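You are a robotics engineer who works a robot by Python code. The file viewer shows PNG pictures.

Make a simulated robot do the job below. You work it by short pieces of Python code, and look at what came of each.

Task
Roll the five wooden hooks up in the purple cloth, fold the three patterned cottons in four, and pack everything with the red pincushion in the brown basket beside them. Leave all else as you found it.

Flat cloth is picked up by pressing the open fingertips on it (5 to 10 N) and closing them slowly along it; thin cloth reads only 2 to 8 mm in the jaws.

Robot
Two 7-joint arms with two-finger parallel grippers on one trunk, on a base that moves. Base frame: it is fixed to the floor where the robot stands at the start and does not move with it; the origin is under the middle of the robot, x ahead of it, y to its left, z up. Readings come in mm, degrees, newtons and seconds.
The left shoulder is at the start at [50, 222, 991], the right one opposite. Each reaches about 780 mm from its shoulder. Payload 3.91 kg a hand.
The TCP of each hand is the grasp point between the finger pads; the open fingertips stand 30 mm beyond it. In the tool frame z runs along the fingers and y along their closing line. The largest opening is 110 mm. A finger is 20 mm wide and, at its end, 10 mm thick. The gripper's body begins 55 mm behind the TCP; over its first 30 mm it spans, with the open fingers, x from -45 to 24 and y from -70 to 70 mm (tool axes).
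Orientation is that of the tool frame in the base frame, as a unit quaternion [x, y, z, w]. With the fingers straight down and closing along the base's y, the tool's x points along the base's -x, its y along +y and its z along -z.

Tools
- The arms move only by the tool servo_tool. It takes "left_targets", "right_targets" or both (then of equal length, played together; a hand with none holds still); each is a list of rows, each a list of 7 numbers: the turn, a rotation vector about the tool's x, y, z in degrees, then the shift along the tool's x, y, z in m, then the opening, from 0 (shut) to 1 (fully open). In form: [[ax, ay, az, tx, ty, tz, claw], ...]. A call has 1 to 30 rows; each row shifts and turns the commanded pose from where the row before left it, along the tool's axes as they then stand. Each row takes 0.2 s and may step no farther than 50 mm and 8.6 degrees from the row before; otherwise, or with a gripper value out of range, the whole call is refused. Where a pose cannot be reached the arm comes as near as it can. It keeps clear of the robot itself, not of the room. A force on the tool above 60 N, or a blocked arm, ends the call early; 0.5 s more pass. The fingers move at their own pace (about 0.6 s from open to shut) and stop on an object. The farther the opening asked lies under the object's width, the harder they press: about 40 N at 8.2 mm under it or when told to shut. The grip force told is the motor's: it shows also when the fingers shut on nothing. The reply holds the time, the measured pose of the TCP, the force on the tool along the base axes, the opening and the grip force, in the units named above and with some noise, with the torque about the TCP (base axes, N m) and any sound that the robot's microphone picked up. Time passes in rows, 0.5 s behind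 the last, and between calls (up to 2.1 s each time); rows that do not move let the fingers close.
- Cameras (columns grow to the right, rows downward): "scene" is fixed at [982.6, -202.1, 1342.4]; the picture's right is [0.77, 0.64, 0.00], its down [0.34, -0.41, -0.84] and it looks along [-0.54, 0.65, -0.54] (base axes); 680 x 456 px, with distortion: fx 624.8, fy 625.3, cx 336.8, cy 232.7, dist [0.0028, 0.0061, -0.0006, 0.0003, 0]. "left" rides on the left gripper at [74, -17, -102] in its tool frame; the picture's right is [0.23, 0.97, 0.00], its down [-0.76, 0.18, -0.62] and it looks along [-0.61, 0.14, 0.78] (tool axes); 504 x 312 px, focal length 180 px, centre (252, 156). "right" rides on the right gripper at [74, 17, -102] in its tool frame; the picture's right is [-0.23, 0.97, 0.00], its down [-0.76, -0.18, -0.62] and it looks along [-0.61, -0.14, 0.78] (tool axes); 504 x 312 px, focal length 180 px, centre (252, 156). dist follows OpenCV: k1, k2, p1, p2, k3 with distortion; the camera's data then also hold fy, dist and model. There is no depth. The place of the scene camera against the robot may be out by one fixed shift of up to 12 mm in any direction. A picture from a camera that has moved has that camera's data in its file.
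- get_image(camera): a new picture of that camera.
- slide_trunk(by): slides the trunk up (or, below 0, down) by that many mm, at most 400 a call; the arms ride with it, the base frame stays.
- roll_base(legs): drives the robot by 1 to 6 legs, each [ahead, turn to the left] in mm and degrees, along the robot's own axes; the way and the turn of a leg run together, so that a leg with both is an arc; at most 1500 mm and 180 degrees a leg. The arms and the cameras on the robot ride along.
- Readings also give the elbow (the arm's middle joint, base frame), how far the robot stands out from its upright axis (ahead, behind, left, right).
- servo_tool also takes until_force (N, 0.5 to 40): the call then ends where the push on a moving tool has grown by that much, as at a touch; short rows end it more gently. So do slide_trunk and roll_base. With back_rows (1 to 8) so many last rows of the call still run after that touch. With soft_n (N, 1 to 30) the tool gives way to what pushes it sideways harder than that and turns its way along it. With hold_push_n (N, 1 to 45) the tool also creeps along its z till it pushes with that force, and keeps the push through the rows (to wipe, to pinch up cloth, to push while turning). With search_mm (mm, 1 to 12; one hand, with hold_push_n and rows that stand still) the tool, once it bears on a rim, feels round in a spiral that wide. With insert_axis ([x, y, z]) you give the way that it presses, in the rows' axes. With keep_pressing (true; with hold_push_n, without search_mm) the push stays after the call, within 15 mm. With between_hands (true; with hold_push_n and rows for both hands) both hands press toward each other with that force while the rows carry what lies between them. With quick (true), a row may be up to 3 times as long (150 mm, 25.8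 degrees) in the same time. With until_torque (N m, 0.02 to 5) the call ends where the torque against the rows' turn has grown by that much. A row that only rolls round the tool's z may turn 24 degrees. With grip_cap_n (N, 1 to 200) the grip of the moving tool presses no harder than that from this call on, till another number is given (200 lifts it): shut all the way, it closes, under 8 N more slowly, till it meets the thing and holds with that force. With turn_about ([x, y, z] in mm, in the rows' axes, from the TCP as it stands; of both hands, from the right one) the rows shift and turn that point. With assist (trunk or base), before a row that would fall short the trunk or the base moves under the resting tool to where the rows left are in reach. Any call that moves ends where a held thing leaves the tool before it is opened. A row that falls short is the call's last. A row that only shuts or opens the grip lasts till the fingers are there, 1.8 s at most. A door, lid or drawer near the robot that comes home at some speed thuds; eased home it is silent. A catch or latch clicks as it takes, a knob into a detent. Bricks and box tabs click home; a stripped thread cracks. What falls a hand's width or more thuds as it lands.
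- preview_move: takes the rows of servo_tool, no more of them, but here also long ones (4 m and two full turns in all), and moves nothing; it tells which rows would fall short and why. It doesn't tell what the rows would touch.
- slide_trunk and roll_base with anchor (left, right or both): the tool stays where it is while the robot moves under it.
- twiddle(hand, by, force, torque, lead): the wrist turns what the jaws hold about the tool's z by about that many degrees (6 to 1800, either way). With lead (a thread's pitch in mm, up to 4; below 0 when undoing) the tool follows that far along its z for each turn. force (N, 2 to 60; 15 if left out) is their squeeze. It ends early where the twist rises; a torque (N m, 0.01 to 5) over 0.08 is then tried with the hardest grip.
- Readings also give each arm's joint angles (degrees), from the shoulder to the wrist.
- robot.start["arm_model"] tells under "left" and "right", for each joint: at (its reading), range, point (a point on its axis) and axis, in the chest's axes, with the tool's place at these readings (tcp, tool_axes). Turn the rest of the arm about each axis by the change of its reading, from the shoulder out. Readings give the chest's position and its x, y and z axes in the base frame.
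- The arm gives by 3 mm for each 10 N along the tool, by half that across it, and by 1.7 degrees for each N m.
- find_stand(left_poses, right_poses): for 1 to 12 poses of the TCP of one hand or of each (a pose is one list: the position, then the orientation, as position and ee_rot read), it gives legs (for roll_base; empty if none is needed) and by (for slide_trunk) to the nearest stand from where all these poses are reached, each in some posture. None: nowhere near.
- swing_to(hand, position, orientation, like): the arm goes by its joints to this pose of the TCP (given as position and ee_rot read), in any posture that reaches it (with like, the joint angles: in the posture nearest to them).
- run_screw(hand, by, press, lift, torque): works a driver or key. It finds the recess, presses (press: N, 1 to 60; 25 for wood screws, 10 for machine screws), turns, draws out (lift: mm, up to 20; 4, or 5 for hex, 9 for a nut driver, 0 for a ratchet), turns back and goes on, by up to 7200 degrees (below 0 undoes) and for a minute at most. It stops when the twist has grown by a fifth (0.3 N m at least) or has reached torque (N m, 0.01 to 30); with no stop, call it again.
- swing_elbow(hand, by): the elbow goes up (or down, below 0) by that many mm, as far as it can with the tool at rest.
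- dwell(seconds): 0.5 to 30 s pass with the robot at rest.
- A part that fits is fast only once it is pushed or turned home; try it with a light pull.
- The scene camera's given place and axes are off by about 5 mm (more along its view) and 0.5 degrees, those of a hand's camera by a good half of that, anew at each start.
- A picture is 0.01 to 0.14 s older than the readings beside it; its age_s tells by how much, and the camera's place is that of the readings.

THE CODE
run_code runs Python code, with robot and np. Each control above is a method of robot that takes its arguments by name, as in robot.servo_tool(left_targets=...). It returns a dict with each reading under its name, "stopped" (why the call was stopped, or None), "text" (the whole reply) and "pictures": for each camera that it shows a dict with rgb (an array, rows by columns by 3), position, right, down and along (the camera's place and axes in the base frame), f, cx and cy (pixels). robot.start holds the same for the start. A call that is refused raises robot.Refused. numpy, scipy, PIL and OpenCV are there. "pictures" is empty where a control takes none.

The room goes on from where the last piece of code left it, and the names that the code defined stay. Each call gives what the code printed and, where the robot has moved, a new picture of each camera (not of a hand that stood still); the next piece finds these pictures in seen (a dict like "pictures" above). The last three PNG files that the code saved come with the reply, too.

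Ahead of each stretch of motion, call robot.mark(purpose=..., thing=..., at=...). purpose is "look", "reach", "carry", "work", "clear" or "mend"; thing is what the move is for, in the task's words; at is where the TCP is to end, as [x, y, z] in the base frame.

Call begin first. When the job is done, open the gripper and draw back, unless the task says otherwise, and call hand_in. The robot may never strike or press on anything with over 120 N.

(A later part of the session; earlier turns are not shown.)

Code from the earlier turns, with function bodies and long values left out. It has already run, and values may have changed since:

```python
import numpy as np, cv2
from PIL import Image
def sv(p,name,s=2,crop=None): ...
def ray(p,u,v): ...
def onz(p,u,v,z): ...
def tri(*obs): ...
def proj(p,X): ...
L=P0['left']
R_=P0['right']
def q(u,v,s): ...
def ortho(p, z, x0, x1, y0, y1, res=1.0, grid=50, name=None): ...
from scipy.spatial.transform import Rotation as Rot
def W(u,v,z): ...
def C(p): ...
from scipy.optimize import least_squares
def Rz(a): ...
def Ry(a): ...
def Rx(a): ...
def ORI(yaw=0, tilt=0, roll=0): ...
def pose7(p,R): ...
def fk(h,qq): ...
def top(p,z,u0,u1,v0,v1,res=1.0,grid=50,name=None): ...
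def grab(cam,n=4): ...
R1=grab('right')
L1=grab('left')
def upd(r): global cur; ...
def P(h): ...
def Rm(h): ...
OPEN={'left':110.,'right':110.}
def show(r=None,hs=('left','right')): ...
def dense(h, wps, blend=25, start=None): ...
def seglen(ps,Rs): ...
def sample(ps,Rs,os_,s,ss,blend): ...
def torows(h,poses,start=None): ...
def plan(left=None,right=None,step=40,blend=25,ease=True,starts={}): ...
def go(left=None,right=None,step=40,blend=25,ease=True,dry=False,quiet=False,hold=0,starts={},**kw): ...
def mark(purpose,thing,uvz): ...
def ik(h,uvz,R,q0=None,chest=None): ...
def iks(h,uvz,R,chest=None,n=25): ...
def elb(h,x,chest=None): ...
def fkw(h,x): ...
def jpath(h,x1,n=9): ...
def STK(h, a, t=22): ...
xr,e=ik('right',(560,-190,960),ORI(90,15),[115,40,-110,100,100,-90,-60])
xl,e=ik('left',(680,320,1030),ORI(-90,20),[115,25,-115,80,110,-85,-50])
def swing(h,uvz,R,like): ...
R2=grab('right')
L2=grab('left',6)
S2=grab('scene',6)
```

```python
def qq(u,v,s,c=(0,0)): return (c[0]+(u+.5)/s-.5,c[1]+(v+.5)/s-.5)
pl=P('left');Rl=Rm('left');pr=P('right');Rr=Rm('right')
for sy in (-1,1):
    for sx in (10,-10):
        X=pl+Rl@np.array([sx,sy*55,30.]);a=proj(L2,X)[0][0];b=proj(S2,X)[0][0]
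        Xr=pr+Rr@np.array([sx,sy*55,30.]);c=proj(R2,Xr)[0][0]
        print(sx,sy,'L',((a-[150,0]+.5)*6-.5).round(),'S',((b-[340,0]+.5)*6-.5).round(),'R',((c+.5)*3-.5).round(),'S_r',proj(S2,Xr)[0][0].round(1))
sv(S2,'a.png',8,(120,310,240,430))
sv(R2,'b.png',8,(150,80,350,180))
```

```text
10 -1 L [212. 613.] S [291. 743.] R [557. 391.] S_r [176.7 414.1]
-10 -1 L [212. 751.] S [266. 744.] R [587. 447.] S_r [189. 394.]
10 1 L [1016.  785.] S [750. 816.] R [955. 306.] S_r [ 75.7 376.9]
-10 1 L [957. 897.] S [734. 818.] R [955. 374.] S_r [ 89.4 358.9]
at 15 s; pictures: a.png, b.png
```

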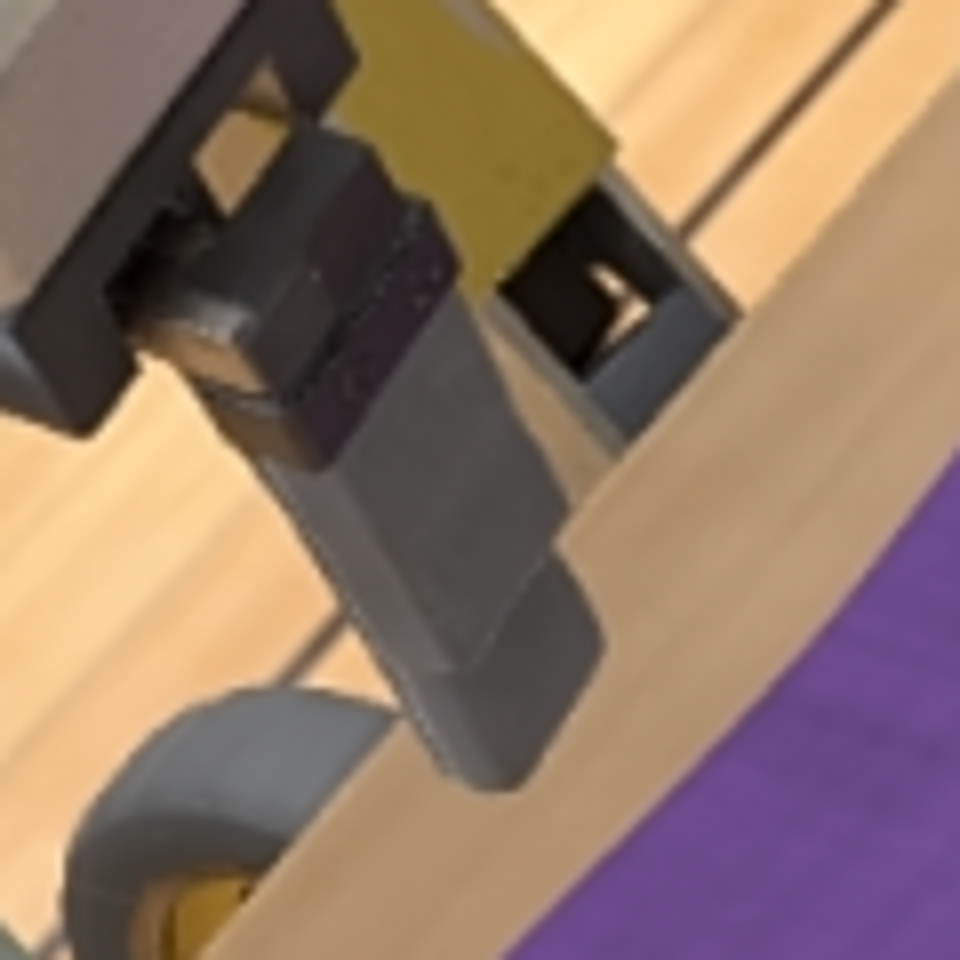

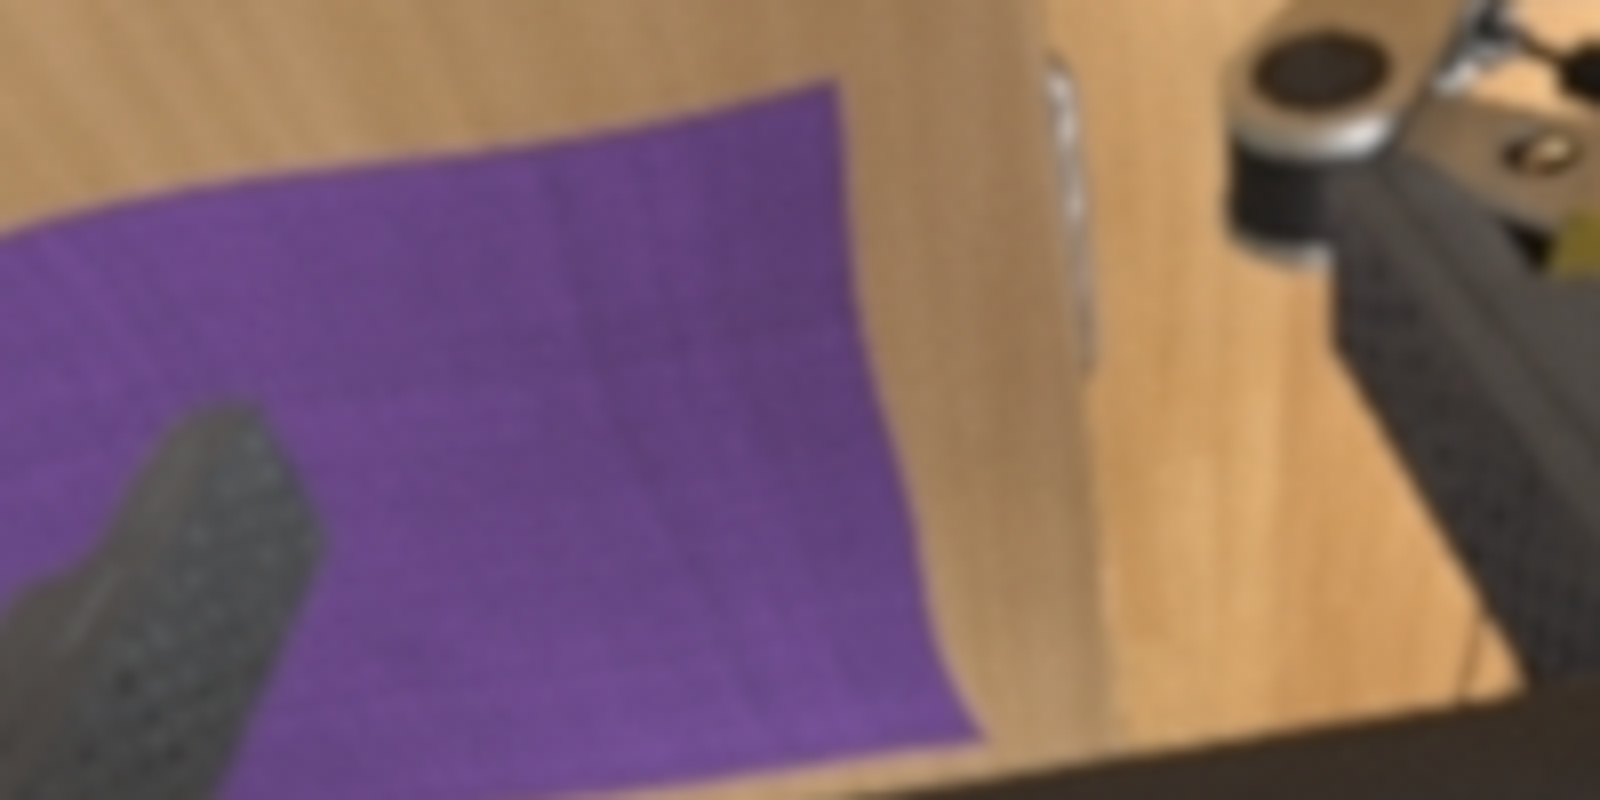

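```python
CAL={c:np.zeros(6) for c in ('scene','left','right')}
def cal(p,cam,x=None):
    x=CAL[cam] if x is None else x
    B=np.stack([p['right'],p['down'],p['along']],1);U_,_,Vt=np.linalg.svd(B);B=U_@Vt
    B2=B@Rot.from_rotvec(np.radians(x[3:])).as_matrix();o=dict(p)
    o['position']=np.array(p['position'])+B@x[:3];o['right'],o['down'],o['along']=B2.T;return o
cL=(150,0);cS=(400,230)
obs=[]
def ad(p,cam,s,c,**pts):
    for k,v in pts.items(): obs.append((p,cam,k,qq(*v,s,c)))
ad(L2,'left',6,cL,A=(228,617),B=(261,944),C=(858,760),D=(690,1024),j1=(780,550),j2=(897,538),j3=(1000,497),j4=(1129,445),j5=(1197,475),t1=(733,655),t2=(838,648),t3=(1097,336),t4=(1253,272),t5=(1330,307))
ad(S2,'scene',8,cS,j1=(303,462),j2=(518,455),j3=(678,420),j4=(860,385),j5=(995,425),t1=(218,630),t2=(442,633),t3=(734,275),t4=(908,247),t5=(1037,281),C=(560,968))
ad(S2,'scene',2.2,(0,0),A=(637,657),B=(400,949))
ad(R2,'right',3,(0,0),A=(819,517),B=(764,270),C=(553,560),D=(328,365))
ad(R1,'right',3,(0,0),A=(646,180),B=(272,274),C=(741,500))
ad(L1,'left',3,(0,0),A=(103,213));ad(L,'left',3,(0,0),A=(556,457));ad(R_,'right',3,(0,0),A=(1114,292),B=(775,443))
fob=[]
for X,uv in (((10,-55),(185,607)),((-10,-55),(186,745)),((10,55),(1000,787)),((-10,55),(944,890))): fob.append((L2,'left',pl+Rl@[*X,30],qq(*uv,6,cL)))
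for X,uv in (((10,-55),(545,391)),((-10,-55),(574,441)),((10,55),(950,305)),((-10,55),(950,371))): fob.append((R2,'right',pr+Rr@[*X,30],qq(*uv,3)))
for X,uv in (((-10,-65),(232,707)),((10,-55),(292,712)),((-10,55),(745,790)),((-10,65),(790,797))): fob.append((S2,'scene',pl+Rl@[*X,30],qq(*uv,6,(340,0))))
for X,uv in (((10,-65),(512,797)),((-10,-65),(610,652)),((10,-55),(447,775))): fob.append((S2,'scene',pr+Rr@[*X,30],qq(*uv,8,(120,310))))
names=sorted({o[2] for o in obs});X0=[]
for n in names:
    o=[o for o in obs if o[2]==n][0];X0.append(onz(o[0],*o[3],805))
def res(x):
    cs=dict(zip(('scene','left','right'),x[:18].reshape(3,6)));pts=dict(zip(names,x[19:].reshape(-1,3)));r=[]
    for p,cam,k,uv in obs: r+=list((proj(cal(p,cam,cs[cam]),pts[k])[0][0]-uv)/0.5)
    for p,cam,X,uv in fob: r+=list((proj(cal(p,cam,cs[cam]),X)[0][0]-uv)/(1.0 if cam=='scene' else 0.7))
    r+=list(cs['scene']/[9,9,9,.5,.5,.5])+list(cs['left']/[3,3,3,.35,.35,.35])+list(cs['right']/[3,3,3,.35,.35,.35])
    r+=[(pts[k][2]-x[18])/.3 for k in 'ABCD'];return np.array(r)
s=least_squares(res,np.r_[np.zeros(18),802,np.ravel(X0)],loss='soft_l1')
print(s.x[:18].reshape(3,6).round(2),s.x[18],np.sqrt(np.mean(s.fun**2)),np.abs(s.fun).max())
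for c,x in zip(('scene','left','right'),s.x[:18].reshape(3,6)): CAL[c]=x
PT={n:C(x) for n,x in zip(names,s.x[19:].reshape(-1,3))}
for n in names: print(n,PT[n].round(1))
a=top(cal(L2,'left'),PT['j2'][2],700,900,110,350,0.3,20);b=top(cal(S2,'scene'),PT['j2'][2],700,900,110,350,0.3,20)
Image.fromarray(np.hstack([a,b])).save('a.png')
R2c=cal(R2,'right')
for uv,vv in (((910,120),-20),((910,300),250)):
    o,d=ray(R2c,*qq(*uv,3));print('knee front',[(C(o+d*(v-C(o)[1])/C(d)[1])).round(0) for v in (vv-20,vv,vv+20)])
```

```text
[[ 3.23  7.3   4.8   0.   -0.27 -0.18]
 [ 3.45  0.57  1.23  0.07 -0.21 -0.1 ]
 [ 1.62 -0.19  1.16 -0.32  0.34 -0.17]] 800.3063445523419 0.6026376659515816 1.9183210274028397
A [560.4 118.1 800.3]
B [ 557.5 -128.   800.2]
C [809.7 114.2 800.4]
D [ 806.8 -132.2  800.3]
j1 [742.6 208.7 811.5]
j2 [775.9 223.5 812.7]
j3 [798.9 244.6 812.4]
j4 [825.6 268.3 811.5]
j5 [849.2 265.2 811.9]
t1 [741.6 161.1 810. ]
t2 [775.6 174.6 810.2]
t3 [799.  293.3 811.6]
t4 [826.3 316.  810.8]
t5 [849.6 313.6 811.2]
knee front [array([415., -40., 486.]), array([405., -20., 441.]), array([395.,   0., 396.])]
knee front [array([396., 230., 408.]), array([390., 250., 384.]), array([385., 270., 359.])]
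at 15 s; pictures: a.png
```

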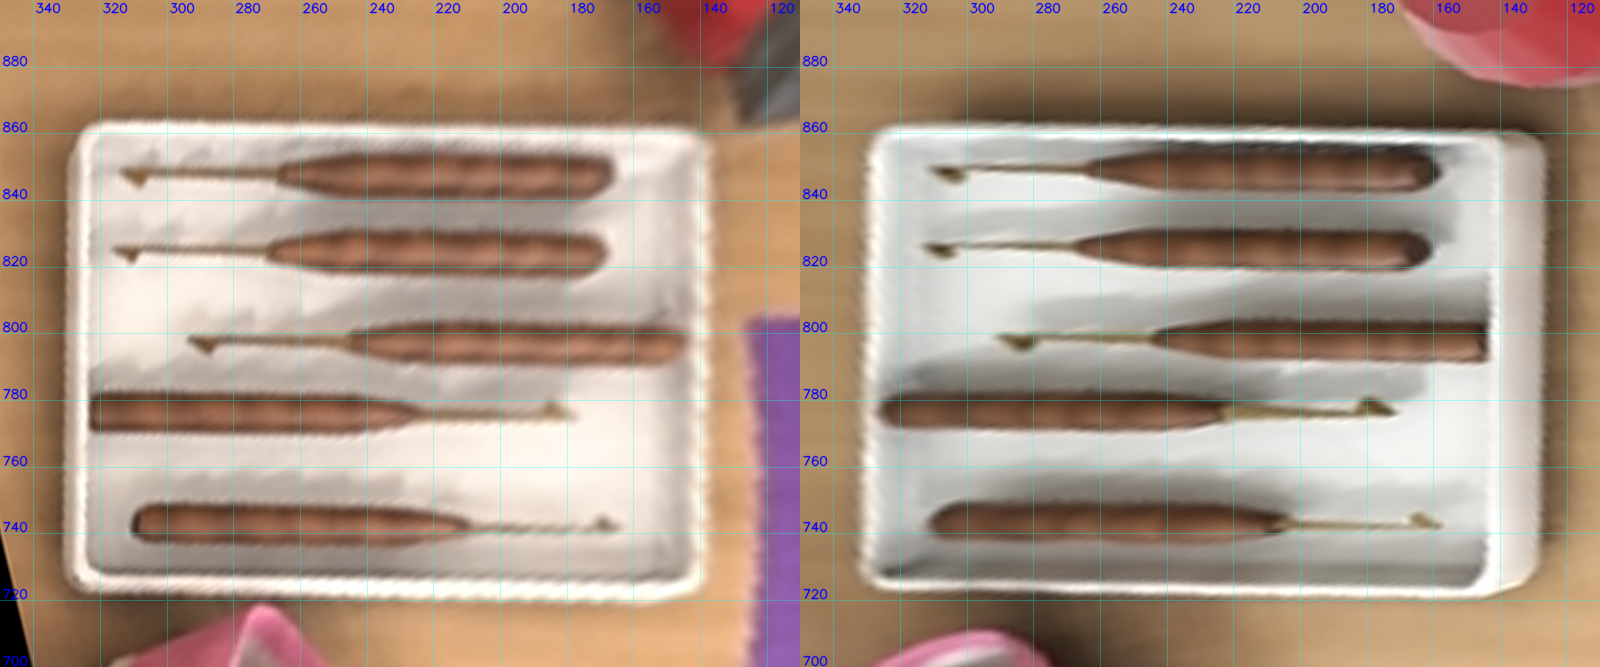

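```python
ZT=800.
mark('reach','wooden hooks',(747,268,868))
r=upd(robot.roll_base(legs=[[45,0]]));show(r)
RH=ORI(-90,20)
r=go(left=[((745,275,920),RH,20),((747,268,868),RH,20)])
def G(cam,n=4): return cal(grab(cam,n),cam)
L3=G('left');sv(L3,'a.png',4,(100,0,420,200))
top(L3,812,700,900,140,350,0.2,10,'b.png');
```

```text
STOPPED: stopped in leg 1: the robot was blocked (the scanner: something stands in the base's way); the commanded pose is now the measured one
left uvz [ 705.4  319.7 1030.1] z [ 0.   -0.34 -0.94] y [ 1. -0.  0.] F [-0.  -1.  -0.5] w 110.0 g 0.0 q [120, 41, -97, 73, 125, -97, -53] el [ 469.  518. 1109.]
right uvz [ 584.8 -190.2  960. ] z [ 0.    0.26 -0.97] y [-1.    0.01 -0.  ] F [-1.7 -0.2 -0.2] w 110.0 g 0.0 q [125, 72, -102, 107, 119, -98, -51] el [ 352. -383. 1052.]
  > stops so far: 1
  > stopped in leg 1: the robot was blocked (the scanner: something stands in the base's way); the commanded pose is now the measured one
t 17.7 chest [211. 117. 992.]
left uvz [747.  268.4 867.8] z [ 0.   -0.34 -0.94] y [1. 0. 0.] F [-0.6 -1.   1.5] w 19.6 g 0.1 q [103, 36, -102, 75, 117, -77, -54] el [ 508.  497. 1046.]
  > left joints allow a turn about the tool's z of: [120.0, -240.0]
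  > stops so far: 1
t 19.4 chest [211. 117. 992.]
at 19 s; pictures: scene, right, left, a.png, b.png
```

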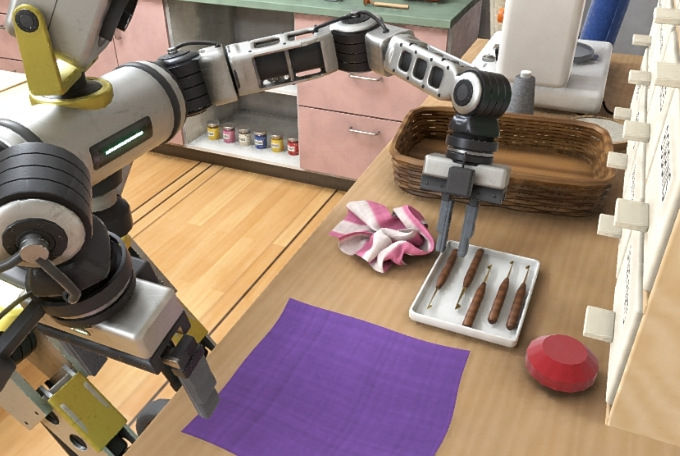

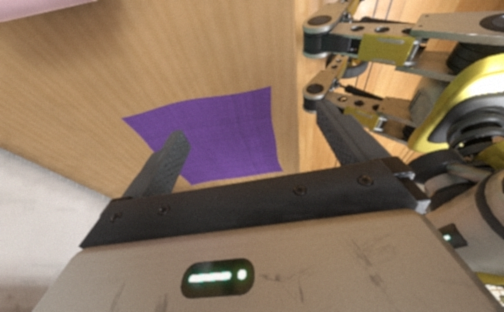

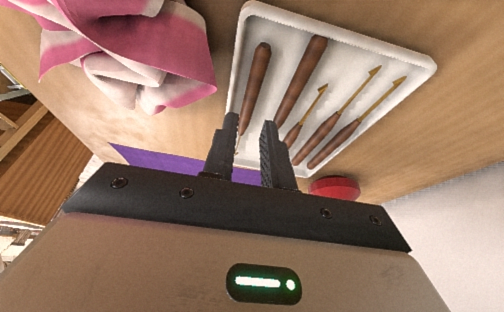

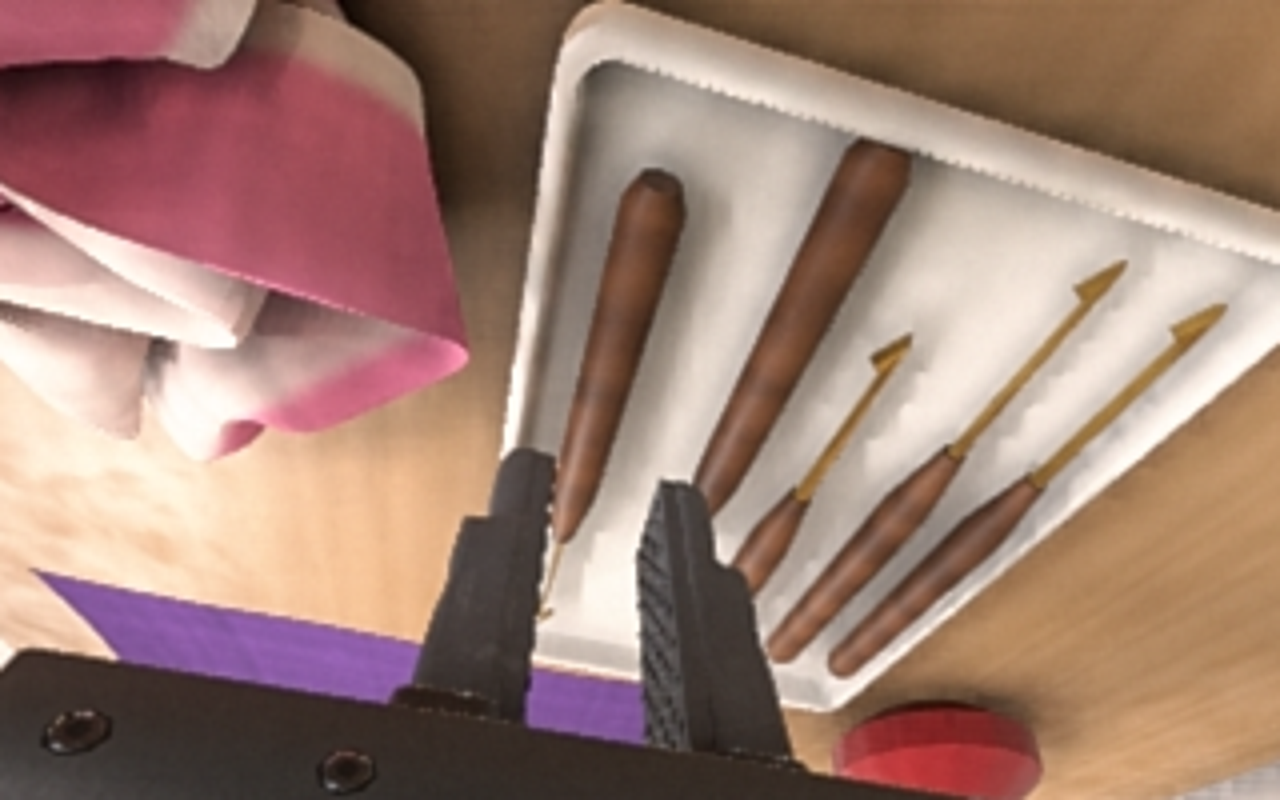

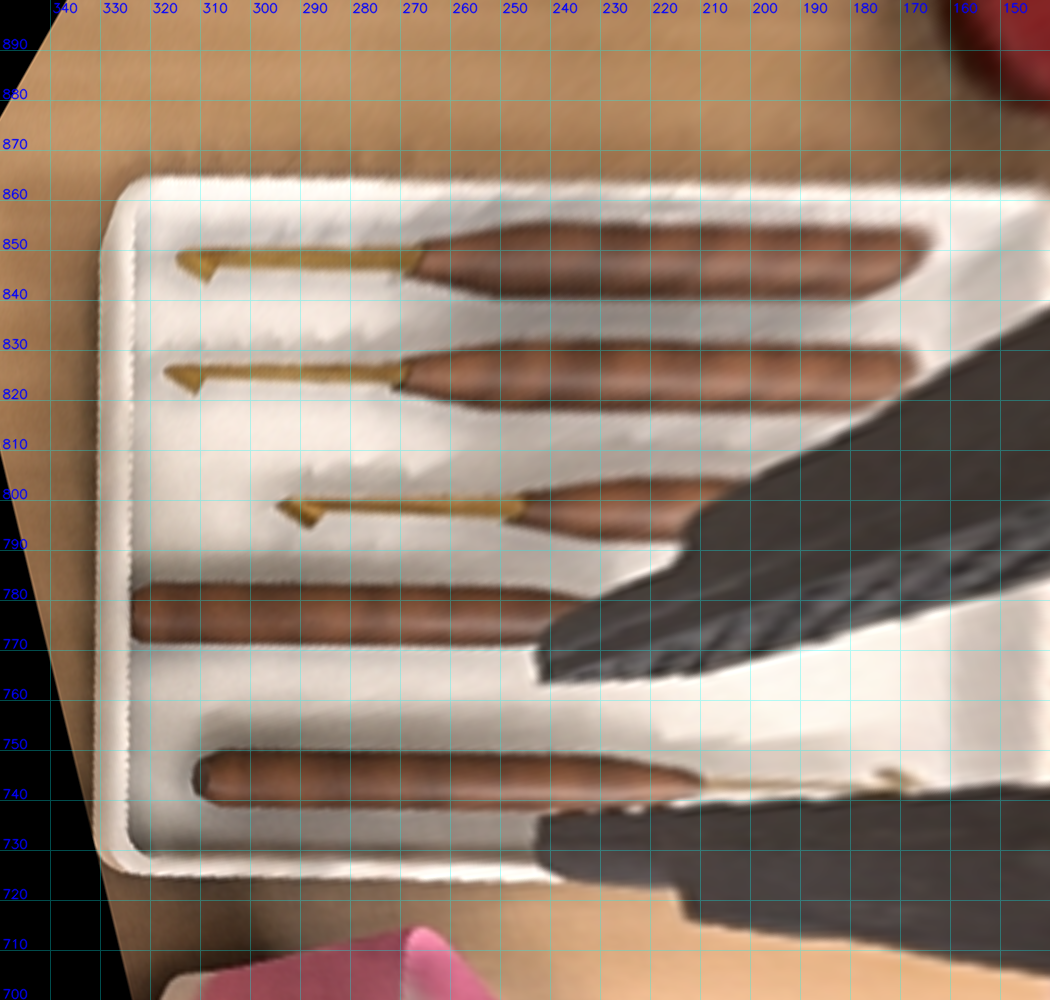

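```python
mark('reach','wooden hooks',(748.8,258,837))
r=go(left=[((748.8,263,852),RH,20),((748.8,258,836),RH,20)],step=5,blend=4,ease=False,until_force=6)
L3=G('left');sv(L3,'a.png',5,(150,20,400,200))
```

```text
left uvz [748.9 258.1 836.4] z [ 0.   -0.34 -0.94] y [ 1. -0.  0.] F [-0.4 -1.3  2.4] w 19.6 g 0.1 q [100, 35, -102, 75, 115, -74, -53] el [ 515.  492. 1032.]
  > left joints allow a turn about the tool's z of: [120.0, -240.0]
  > stops so far: 1
t 21.3 chest [211. 117. 992.]
at 21 s; pictures: scene, left, a.png
```

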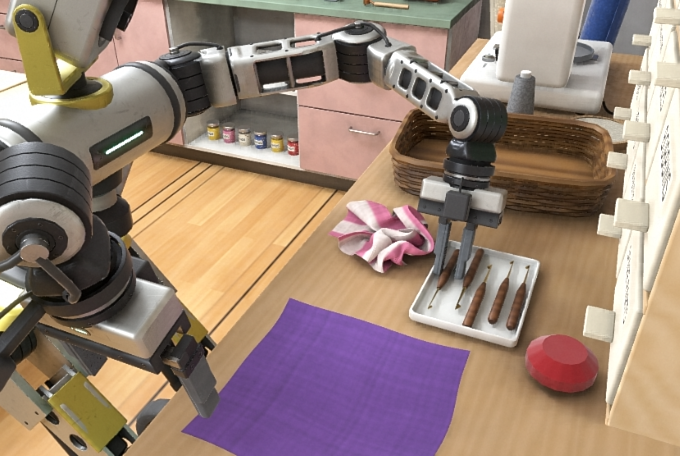

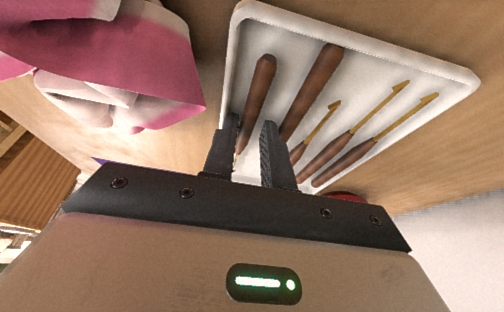

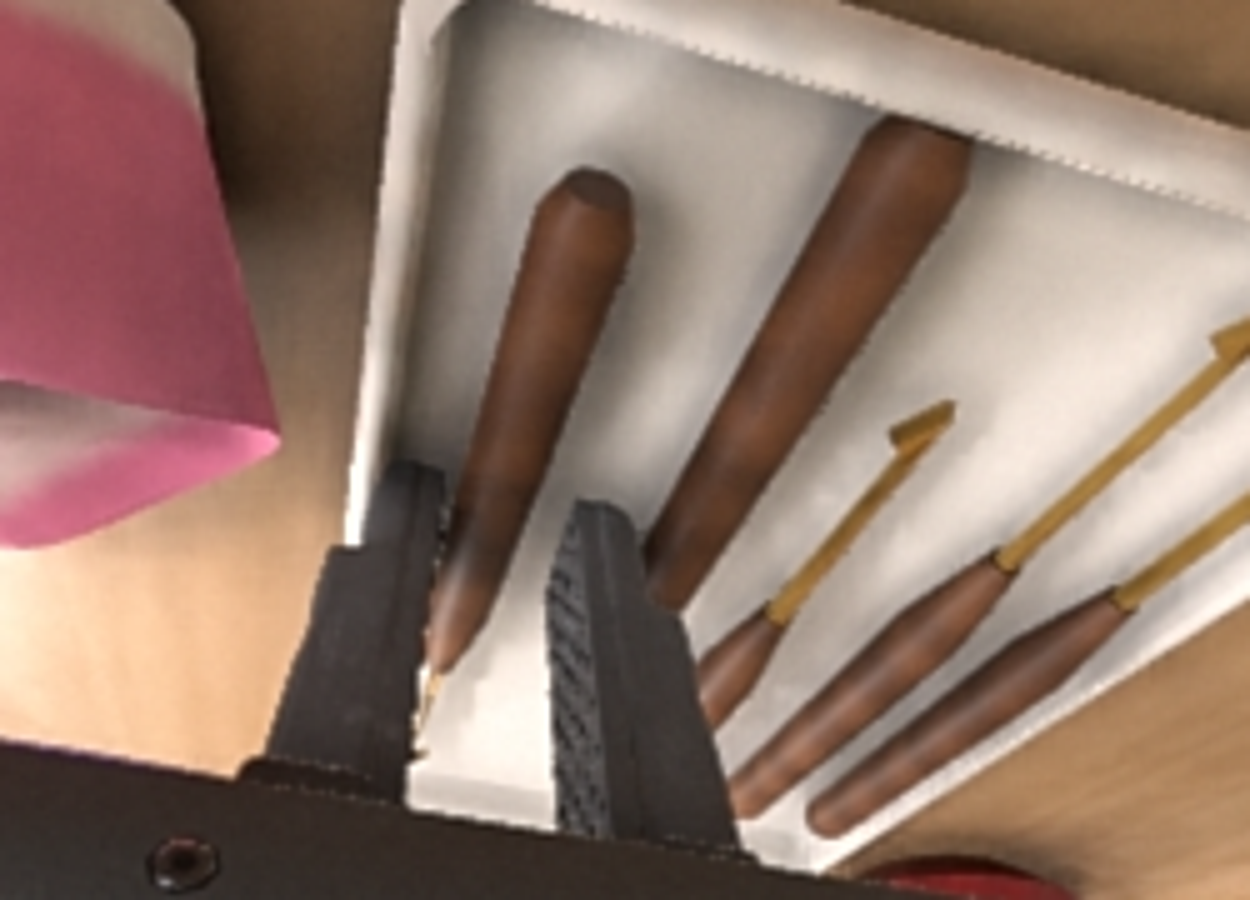

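```python
def grip(h,o,n=1,quiet=False,**kw):
    hs=(h,) if isinstance(h,str) else h
    r=upd(robot.servo_tool(**{x+'_targets':[[0,0,0,0,0,0,o/110]]*n for x in hs},**kw))
    for x in hs: OPEN[x]=o
    if not quiet: show(r,hs)
    return r
mark('reach','wooden hooks',(748.8,258,837))
r=grip('left',4)
if 8<r['left_grip_width']<14:
    mark('carry','wooden hooks',(600,3,834))
    go(left=[((748,254,878),),((735,150,885),),((600,3,868),),((600,3,834),)],blend=22)
    sv(G('left'),'a.png',4,(100,0,420,200));sv(G('scene'),'b.png',4,(160,250,480,456))
```

```text
left uvz [748.9 258.  836.5] z [-0.   -0.34 -0.94] y [ 1. -0. -0.] F [-0.5 -1.6  1.6] w 12.0 g 34.7 q [100, 35, -102, 75, 116, -74, -53] el [ 515.  491. 1031.]
  > left joints allow a turn about the tool's z of: [120.0, -240.0]
  > stops so far: 1
t 21.8 chest [211. 117. 992.]
left uvz [600.6   2.1 833.4] z [-0.01 -0.35 -0.94] y [ 1.    0.   -0.01] F [-2.5 -0.9  2. ] w 12.0 g 34.8 q [107, 5, -105, 92, 110, -57, -8] el [ 549.  345. 1072.]
  > left joints allow a turn about the tool's z of: [160.0, -210.0]
  > stops so far: 1
t 24.4 chest [211. 117. 992.]
at 24 s; pictures: scene, left, a.png, b.png
```

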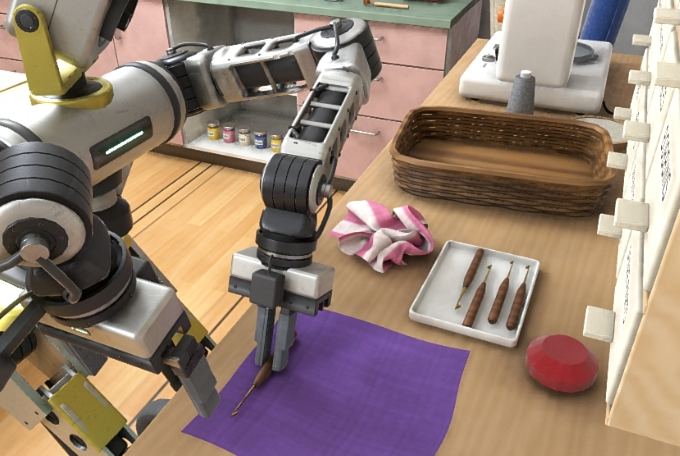

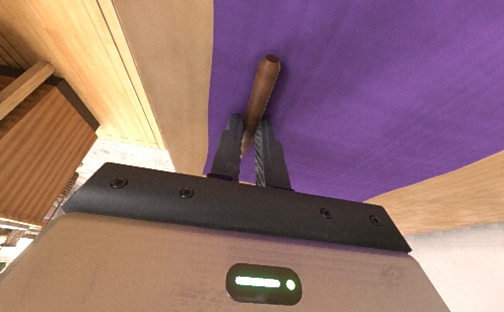

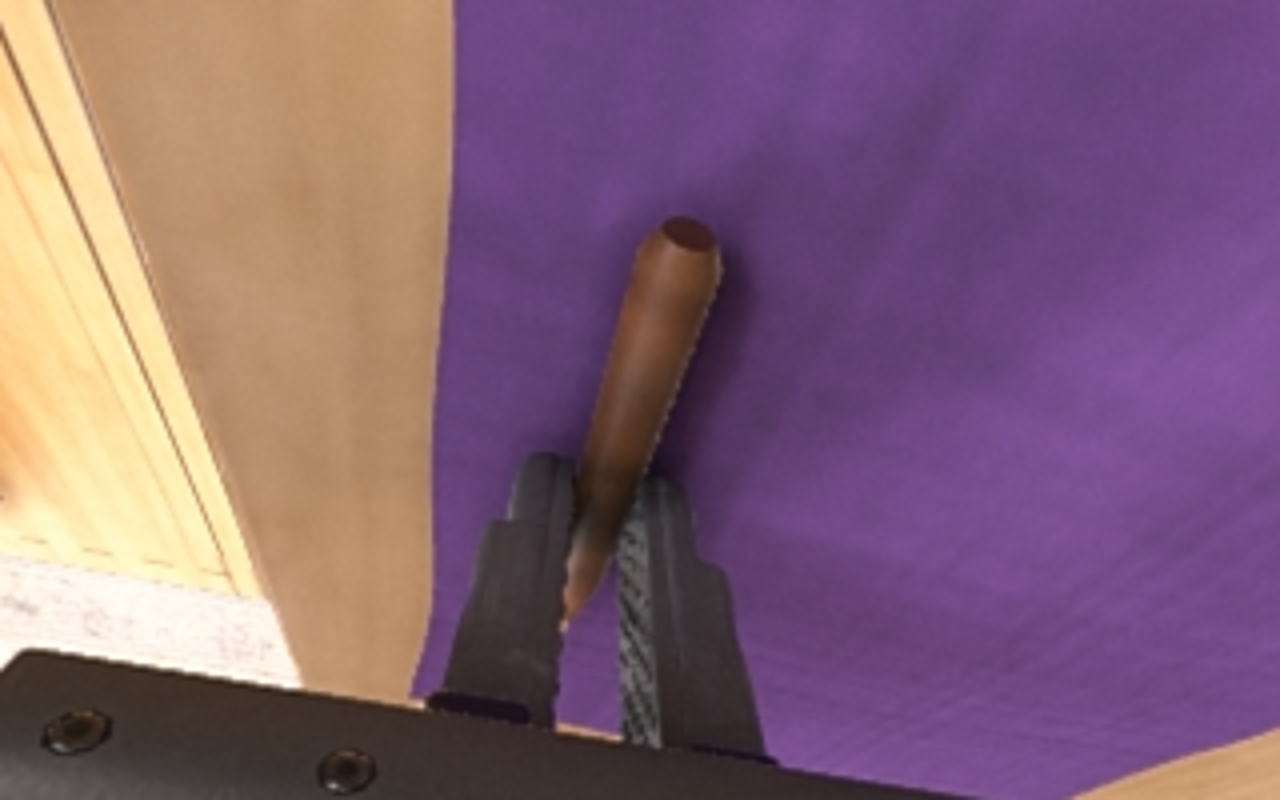

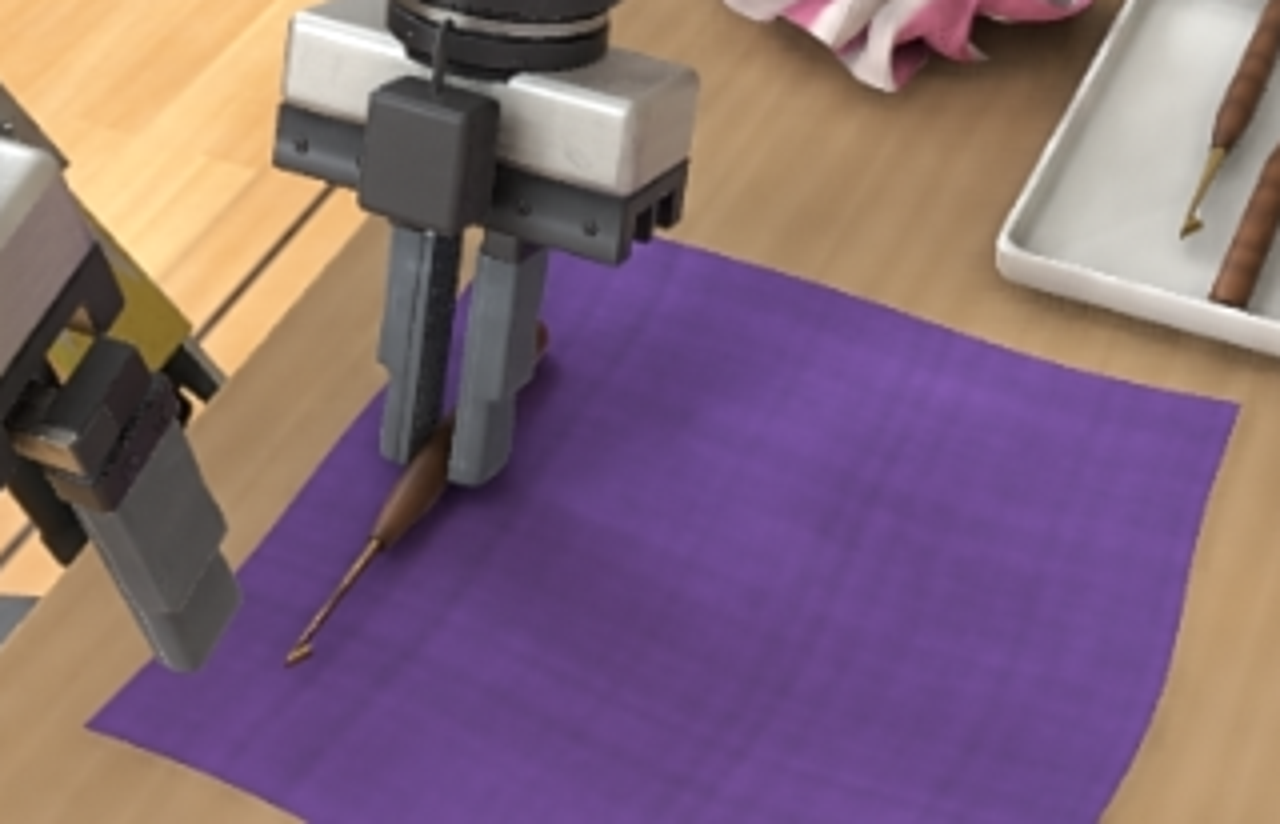

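```python
mark('clear','wooden hooks',(600,3,868))
grip('left',17,quiet=True)
mark('reach','wooden hooks',(776.3,272,837))
go(left=[((600,8,872),RH),((745,150,885),),((776.3,278,870),),((776.3,272,836.5),)],blend=20)
sv(G('left'),'a.png',4,(100,0,420,200));sv(G('scene'),'b.png',4,(160,220,560,456))
```

```text
left uvz [775.8 273.2 836.9] z [ 0.   -0.34 -0.94] y [ 1.   -0.    0.01] F [-0.9 -2.2  1. ] w 17.1 g 0.0 q [99, 32, -102, 66, 117, -76, -60] el [ 523.  478. 1029.]
  > left joints allow a turn about the tool's z of: [110.0, -250.0]
  > stops so far: 1
t 27.7 chest [211. 117. 992.]
at 28 s; pictures: scene, left, a.png, b.png
```

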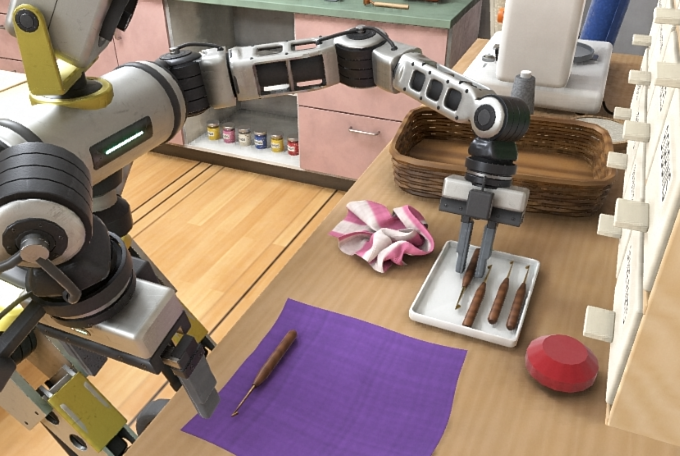

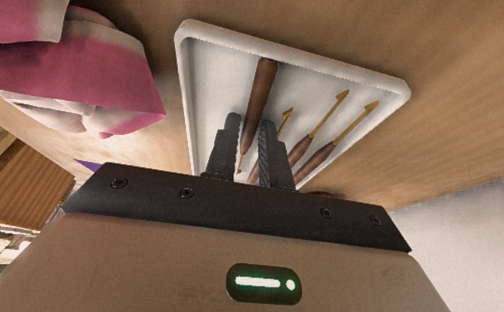

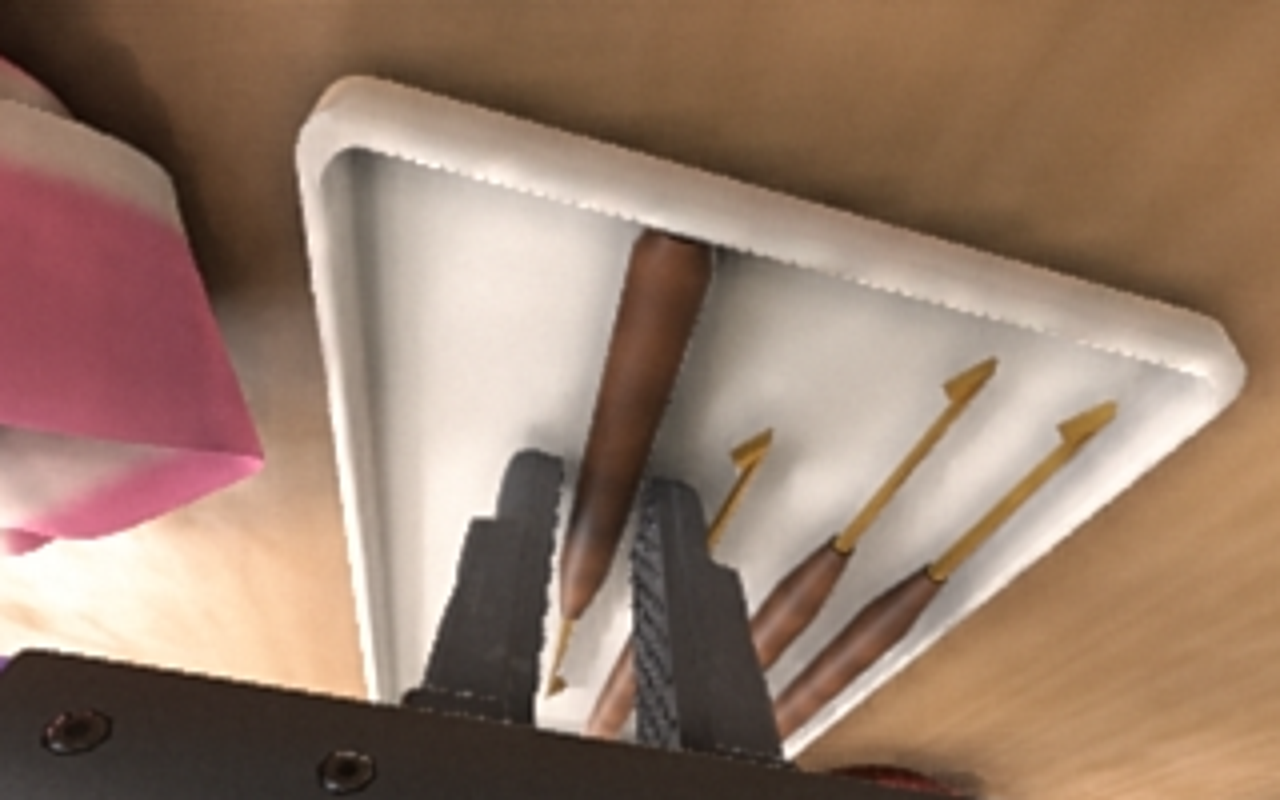

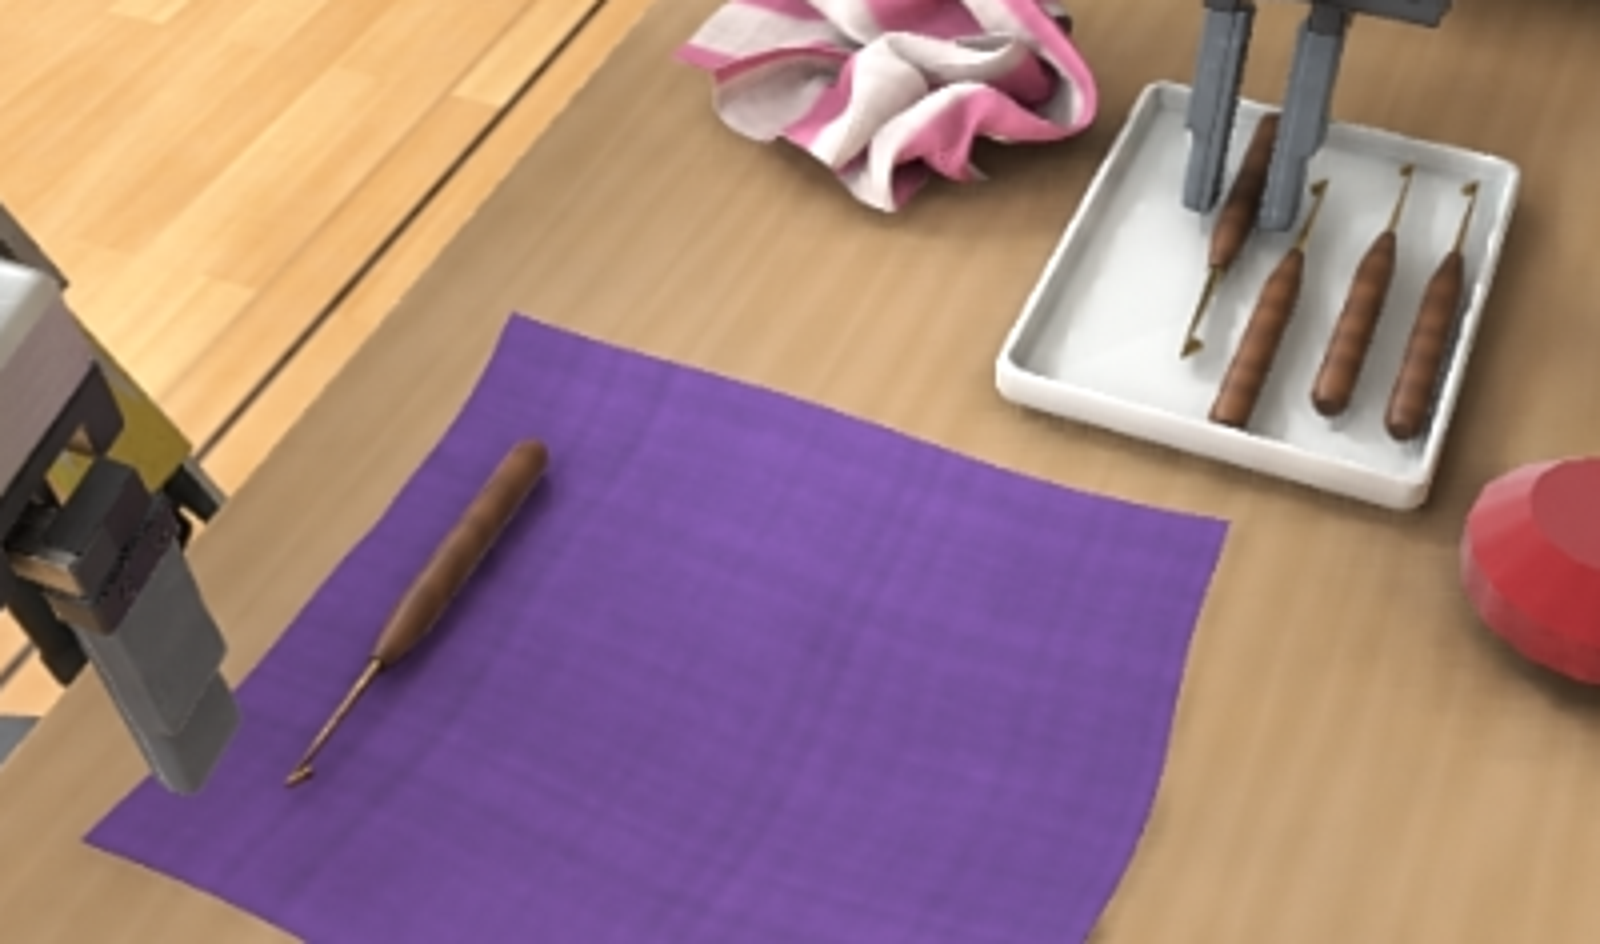

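```python
def hook_carry(u,v,z=835.0,R=None):
    r=grip('left',4,quiet=True);print('w',r['left_grip_width'],r['left_grasp_force'])
    assert 8<r['left_grip_width']<14
    p=C(P('left'))
    mark('carry','wooden hooks',(u,v,z))
    go(left=[((p[0]-2,p[1]-3,878),),((min(p[0]-10,750),p[1]-100,885),R),((u,v,868),R),((u,v,z),R)],blend=20)
    mark('clear','wooden hooks',(u,v,868))
    grip('left',17,quiet=True)
def hook_reach(u,v,z=836.5,R=RH,o=17):
    p=C(P('left'));mark('reach','wooden hooks',(u,v,z))
    go(left=[((p[0],p[1]+5,872),RH),((u-25,v-80,885),R,o),((u,v+5,868),R),((u,v,z),R)],blend=18)
    sv(G('left'),'a.png',4,(100,0,420,200));sv(G('scene'),'b.png',4,(160,220,560,456))
hook_carry(625,3)
hook_reach(798.6,200)
```

```text
w 12.0 31.8
left uvz [625.6   1.9 834.8] z [ 0.   -0.34 -0.94] y [ 1. -0.  0.] F [-1.8 -1.2 -0.6] w 12.0 g 31.6 q [105, 4, -104, 86, 110, -59, -13] el [ 551.  341. 1064.]
  > left joints allow a turn about the tool's z of: [160.0, -210.0]
  > stops so far: 1
t 30.8 chest [211. 117. 992.]
left uvz [798.3 201.3 837.2] z [ 0.   -0.34 -0.94] y [ 1.   -0.    0.01] F [-0.6 -1.6  1.4] w 17.1 g 0.0 q [97, 18, -100, 53, 117, -76, -58] el [ 549.  413. 1024.]
  > left joints allow a turn about the tool's z of: [110.0, -240.0]
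  > stops so far: 1
t 33.8 chest [211. 117. 992.]
at 34 s; pictures: scene, left, a.png, b.png
```

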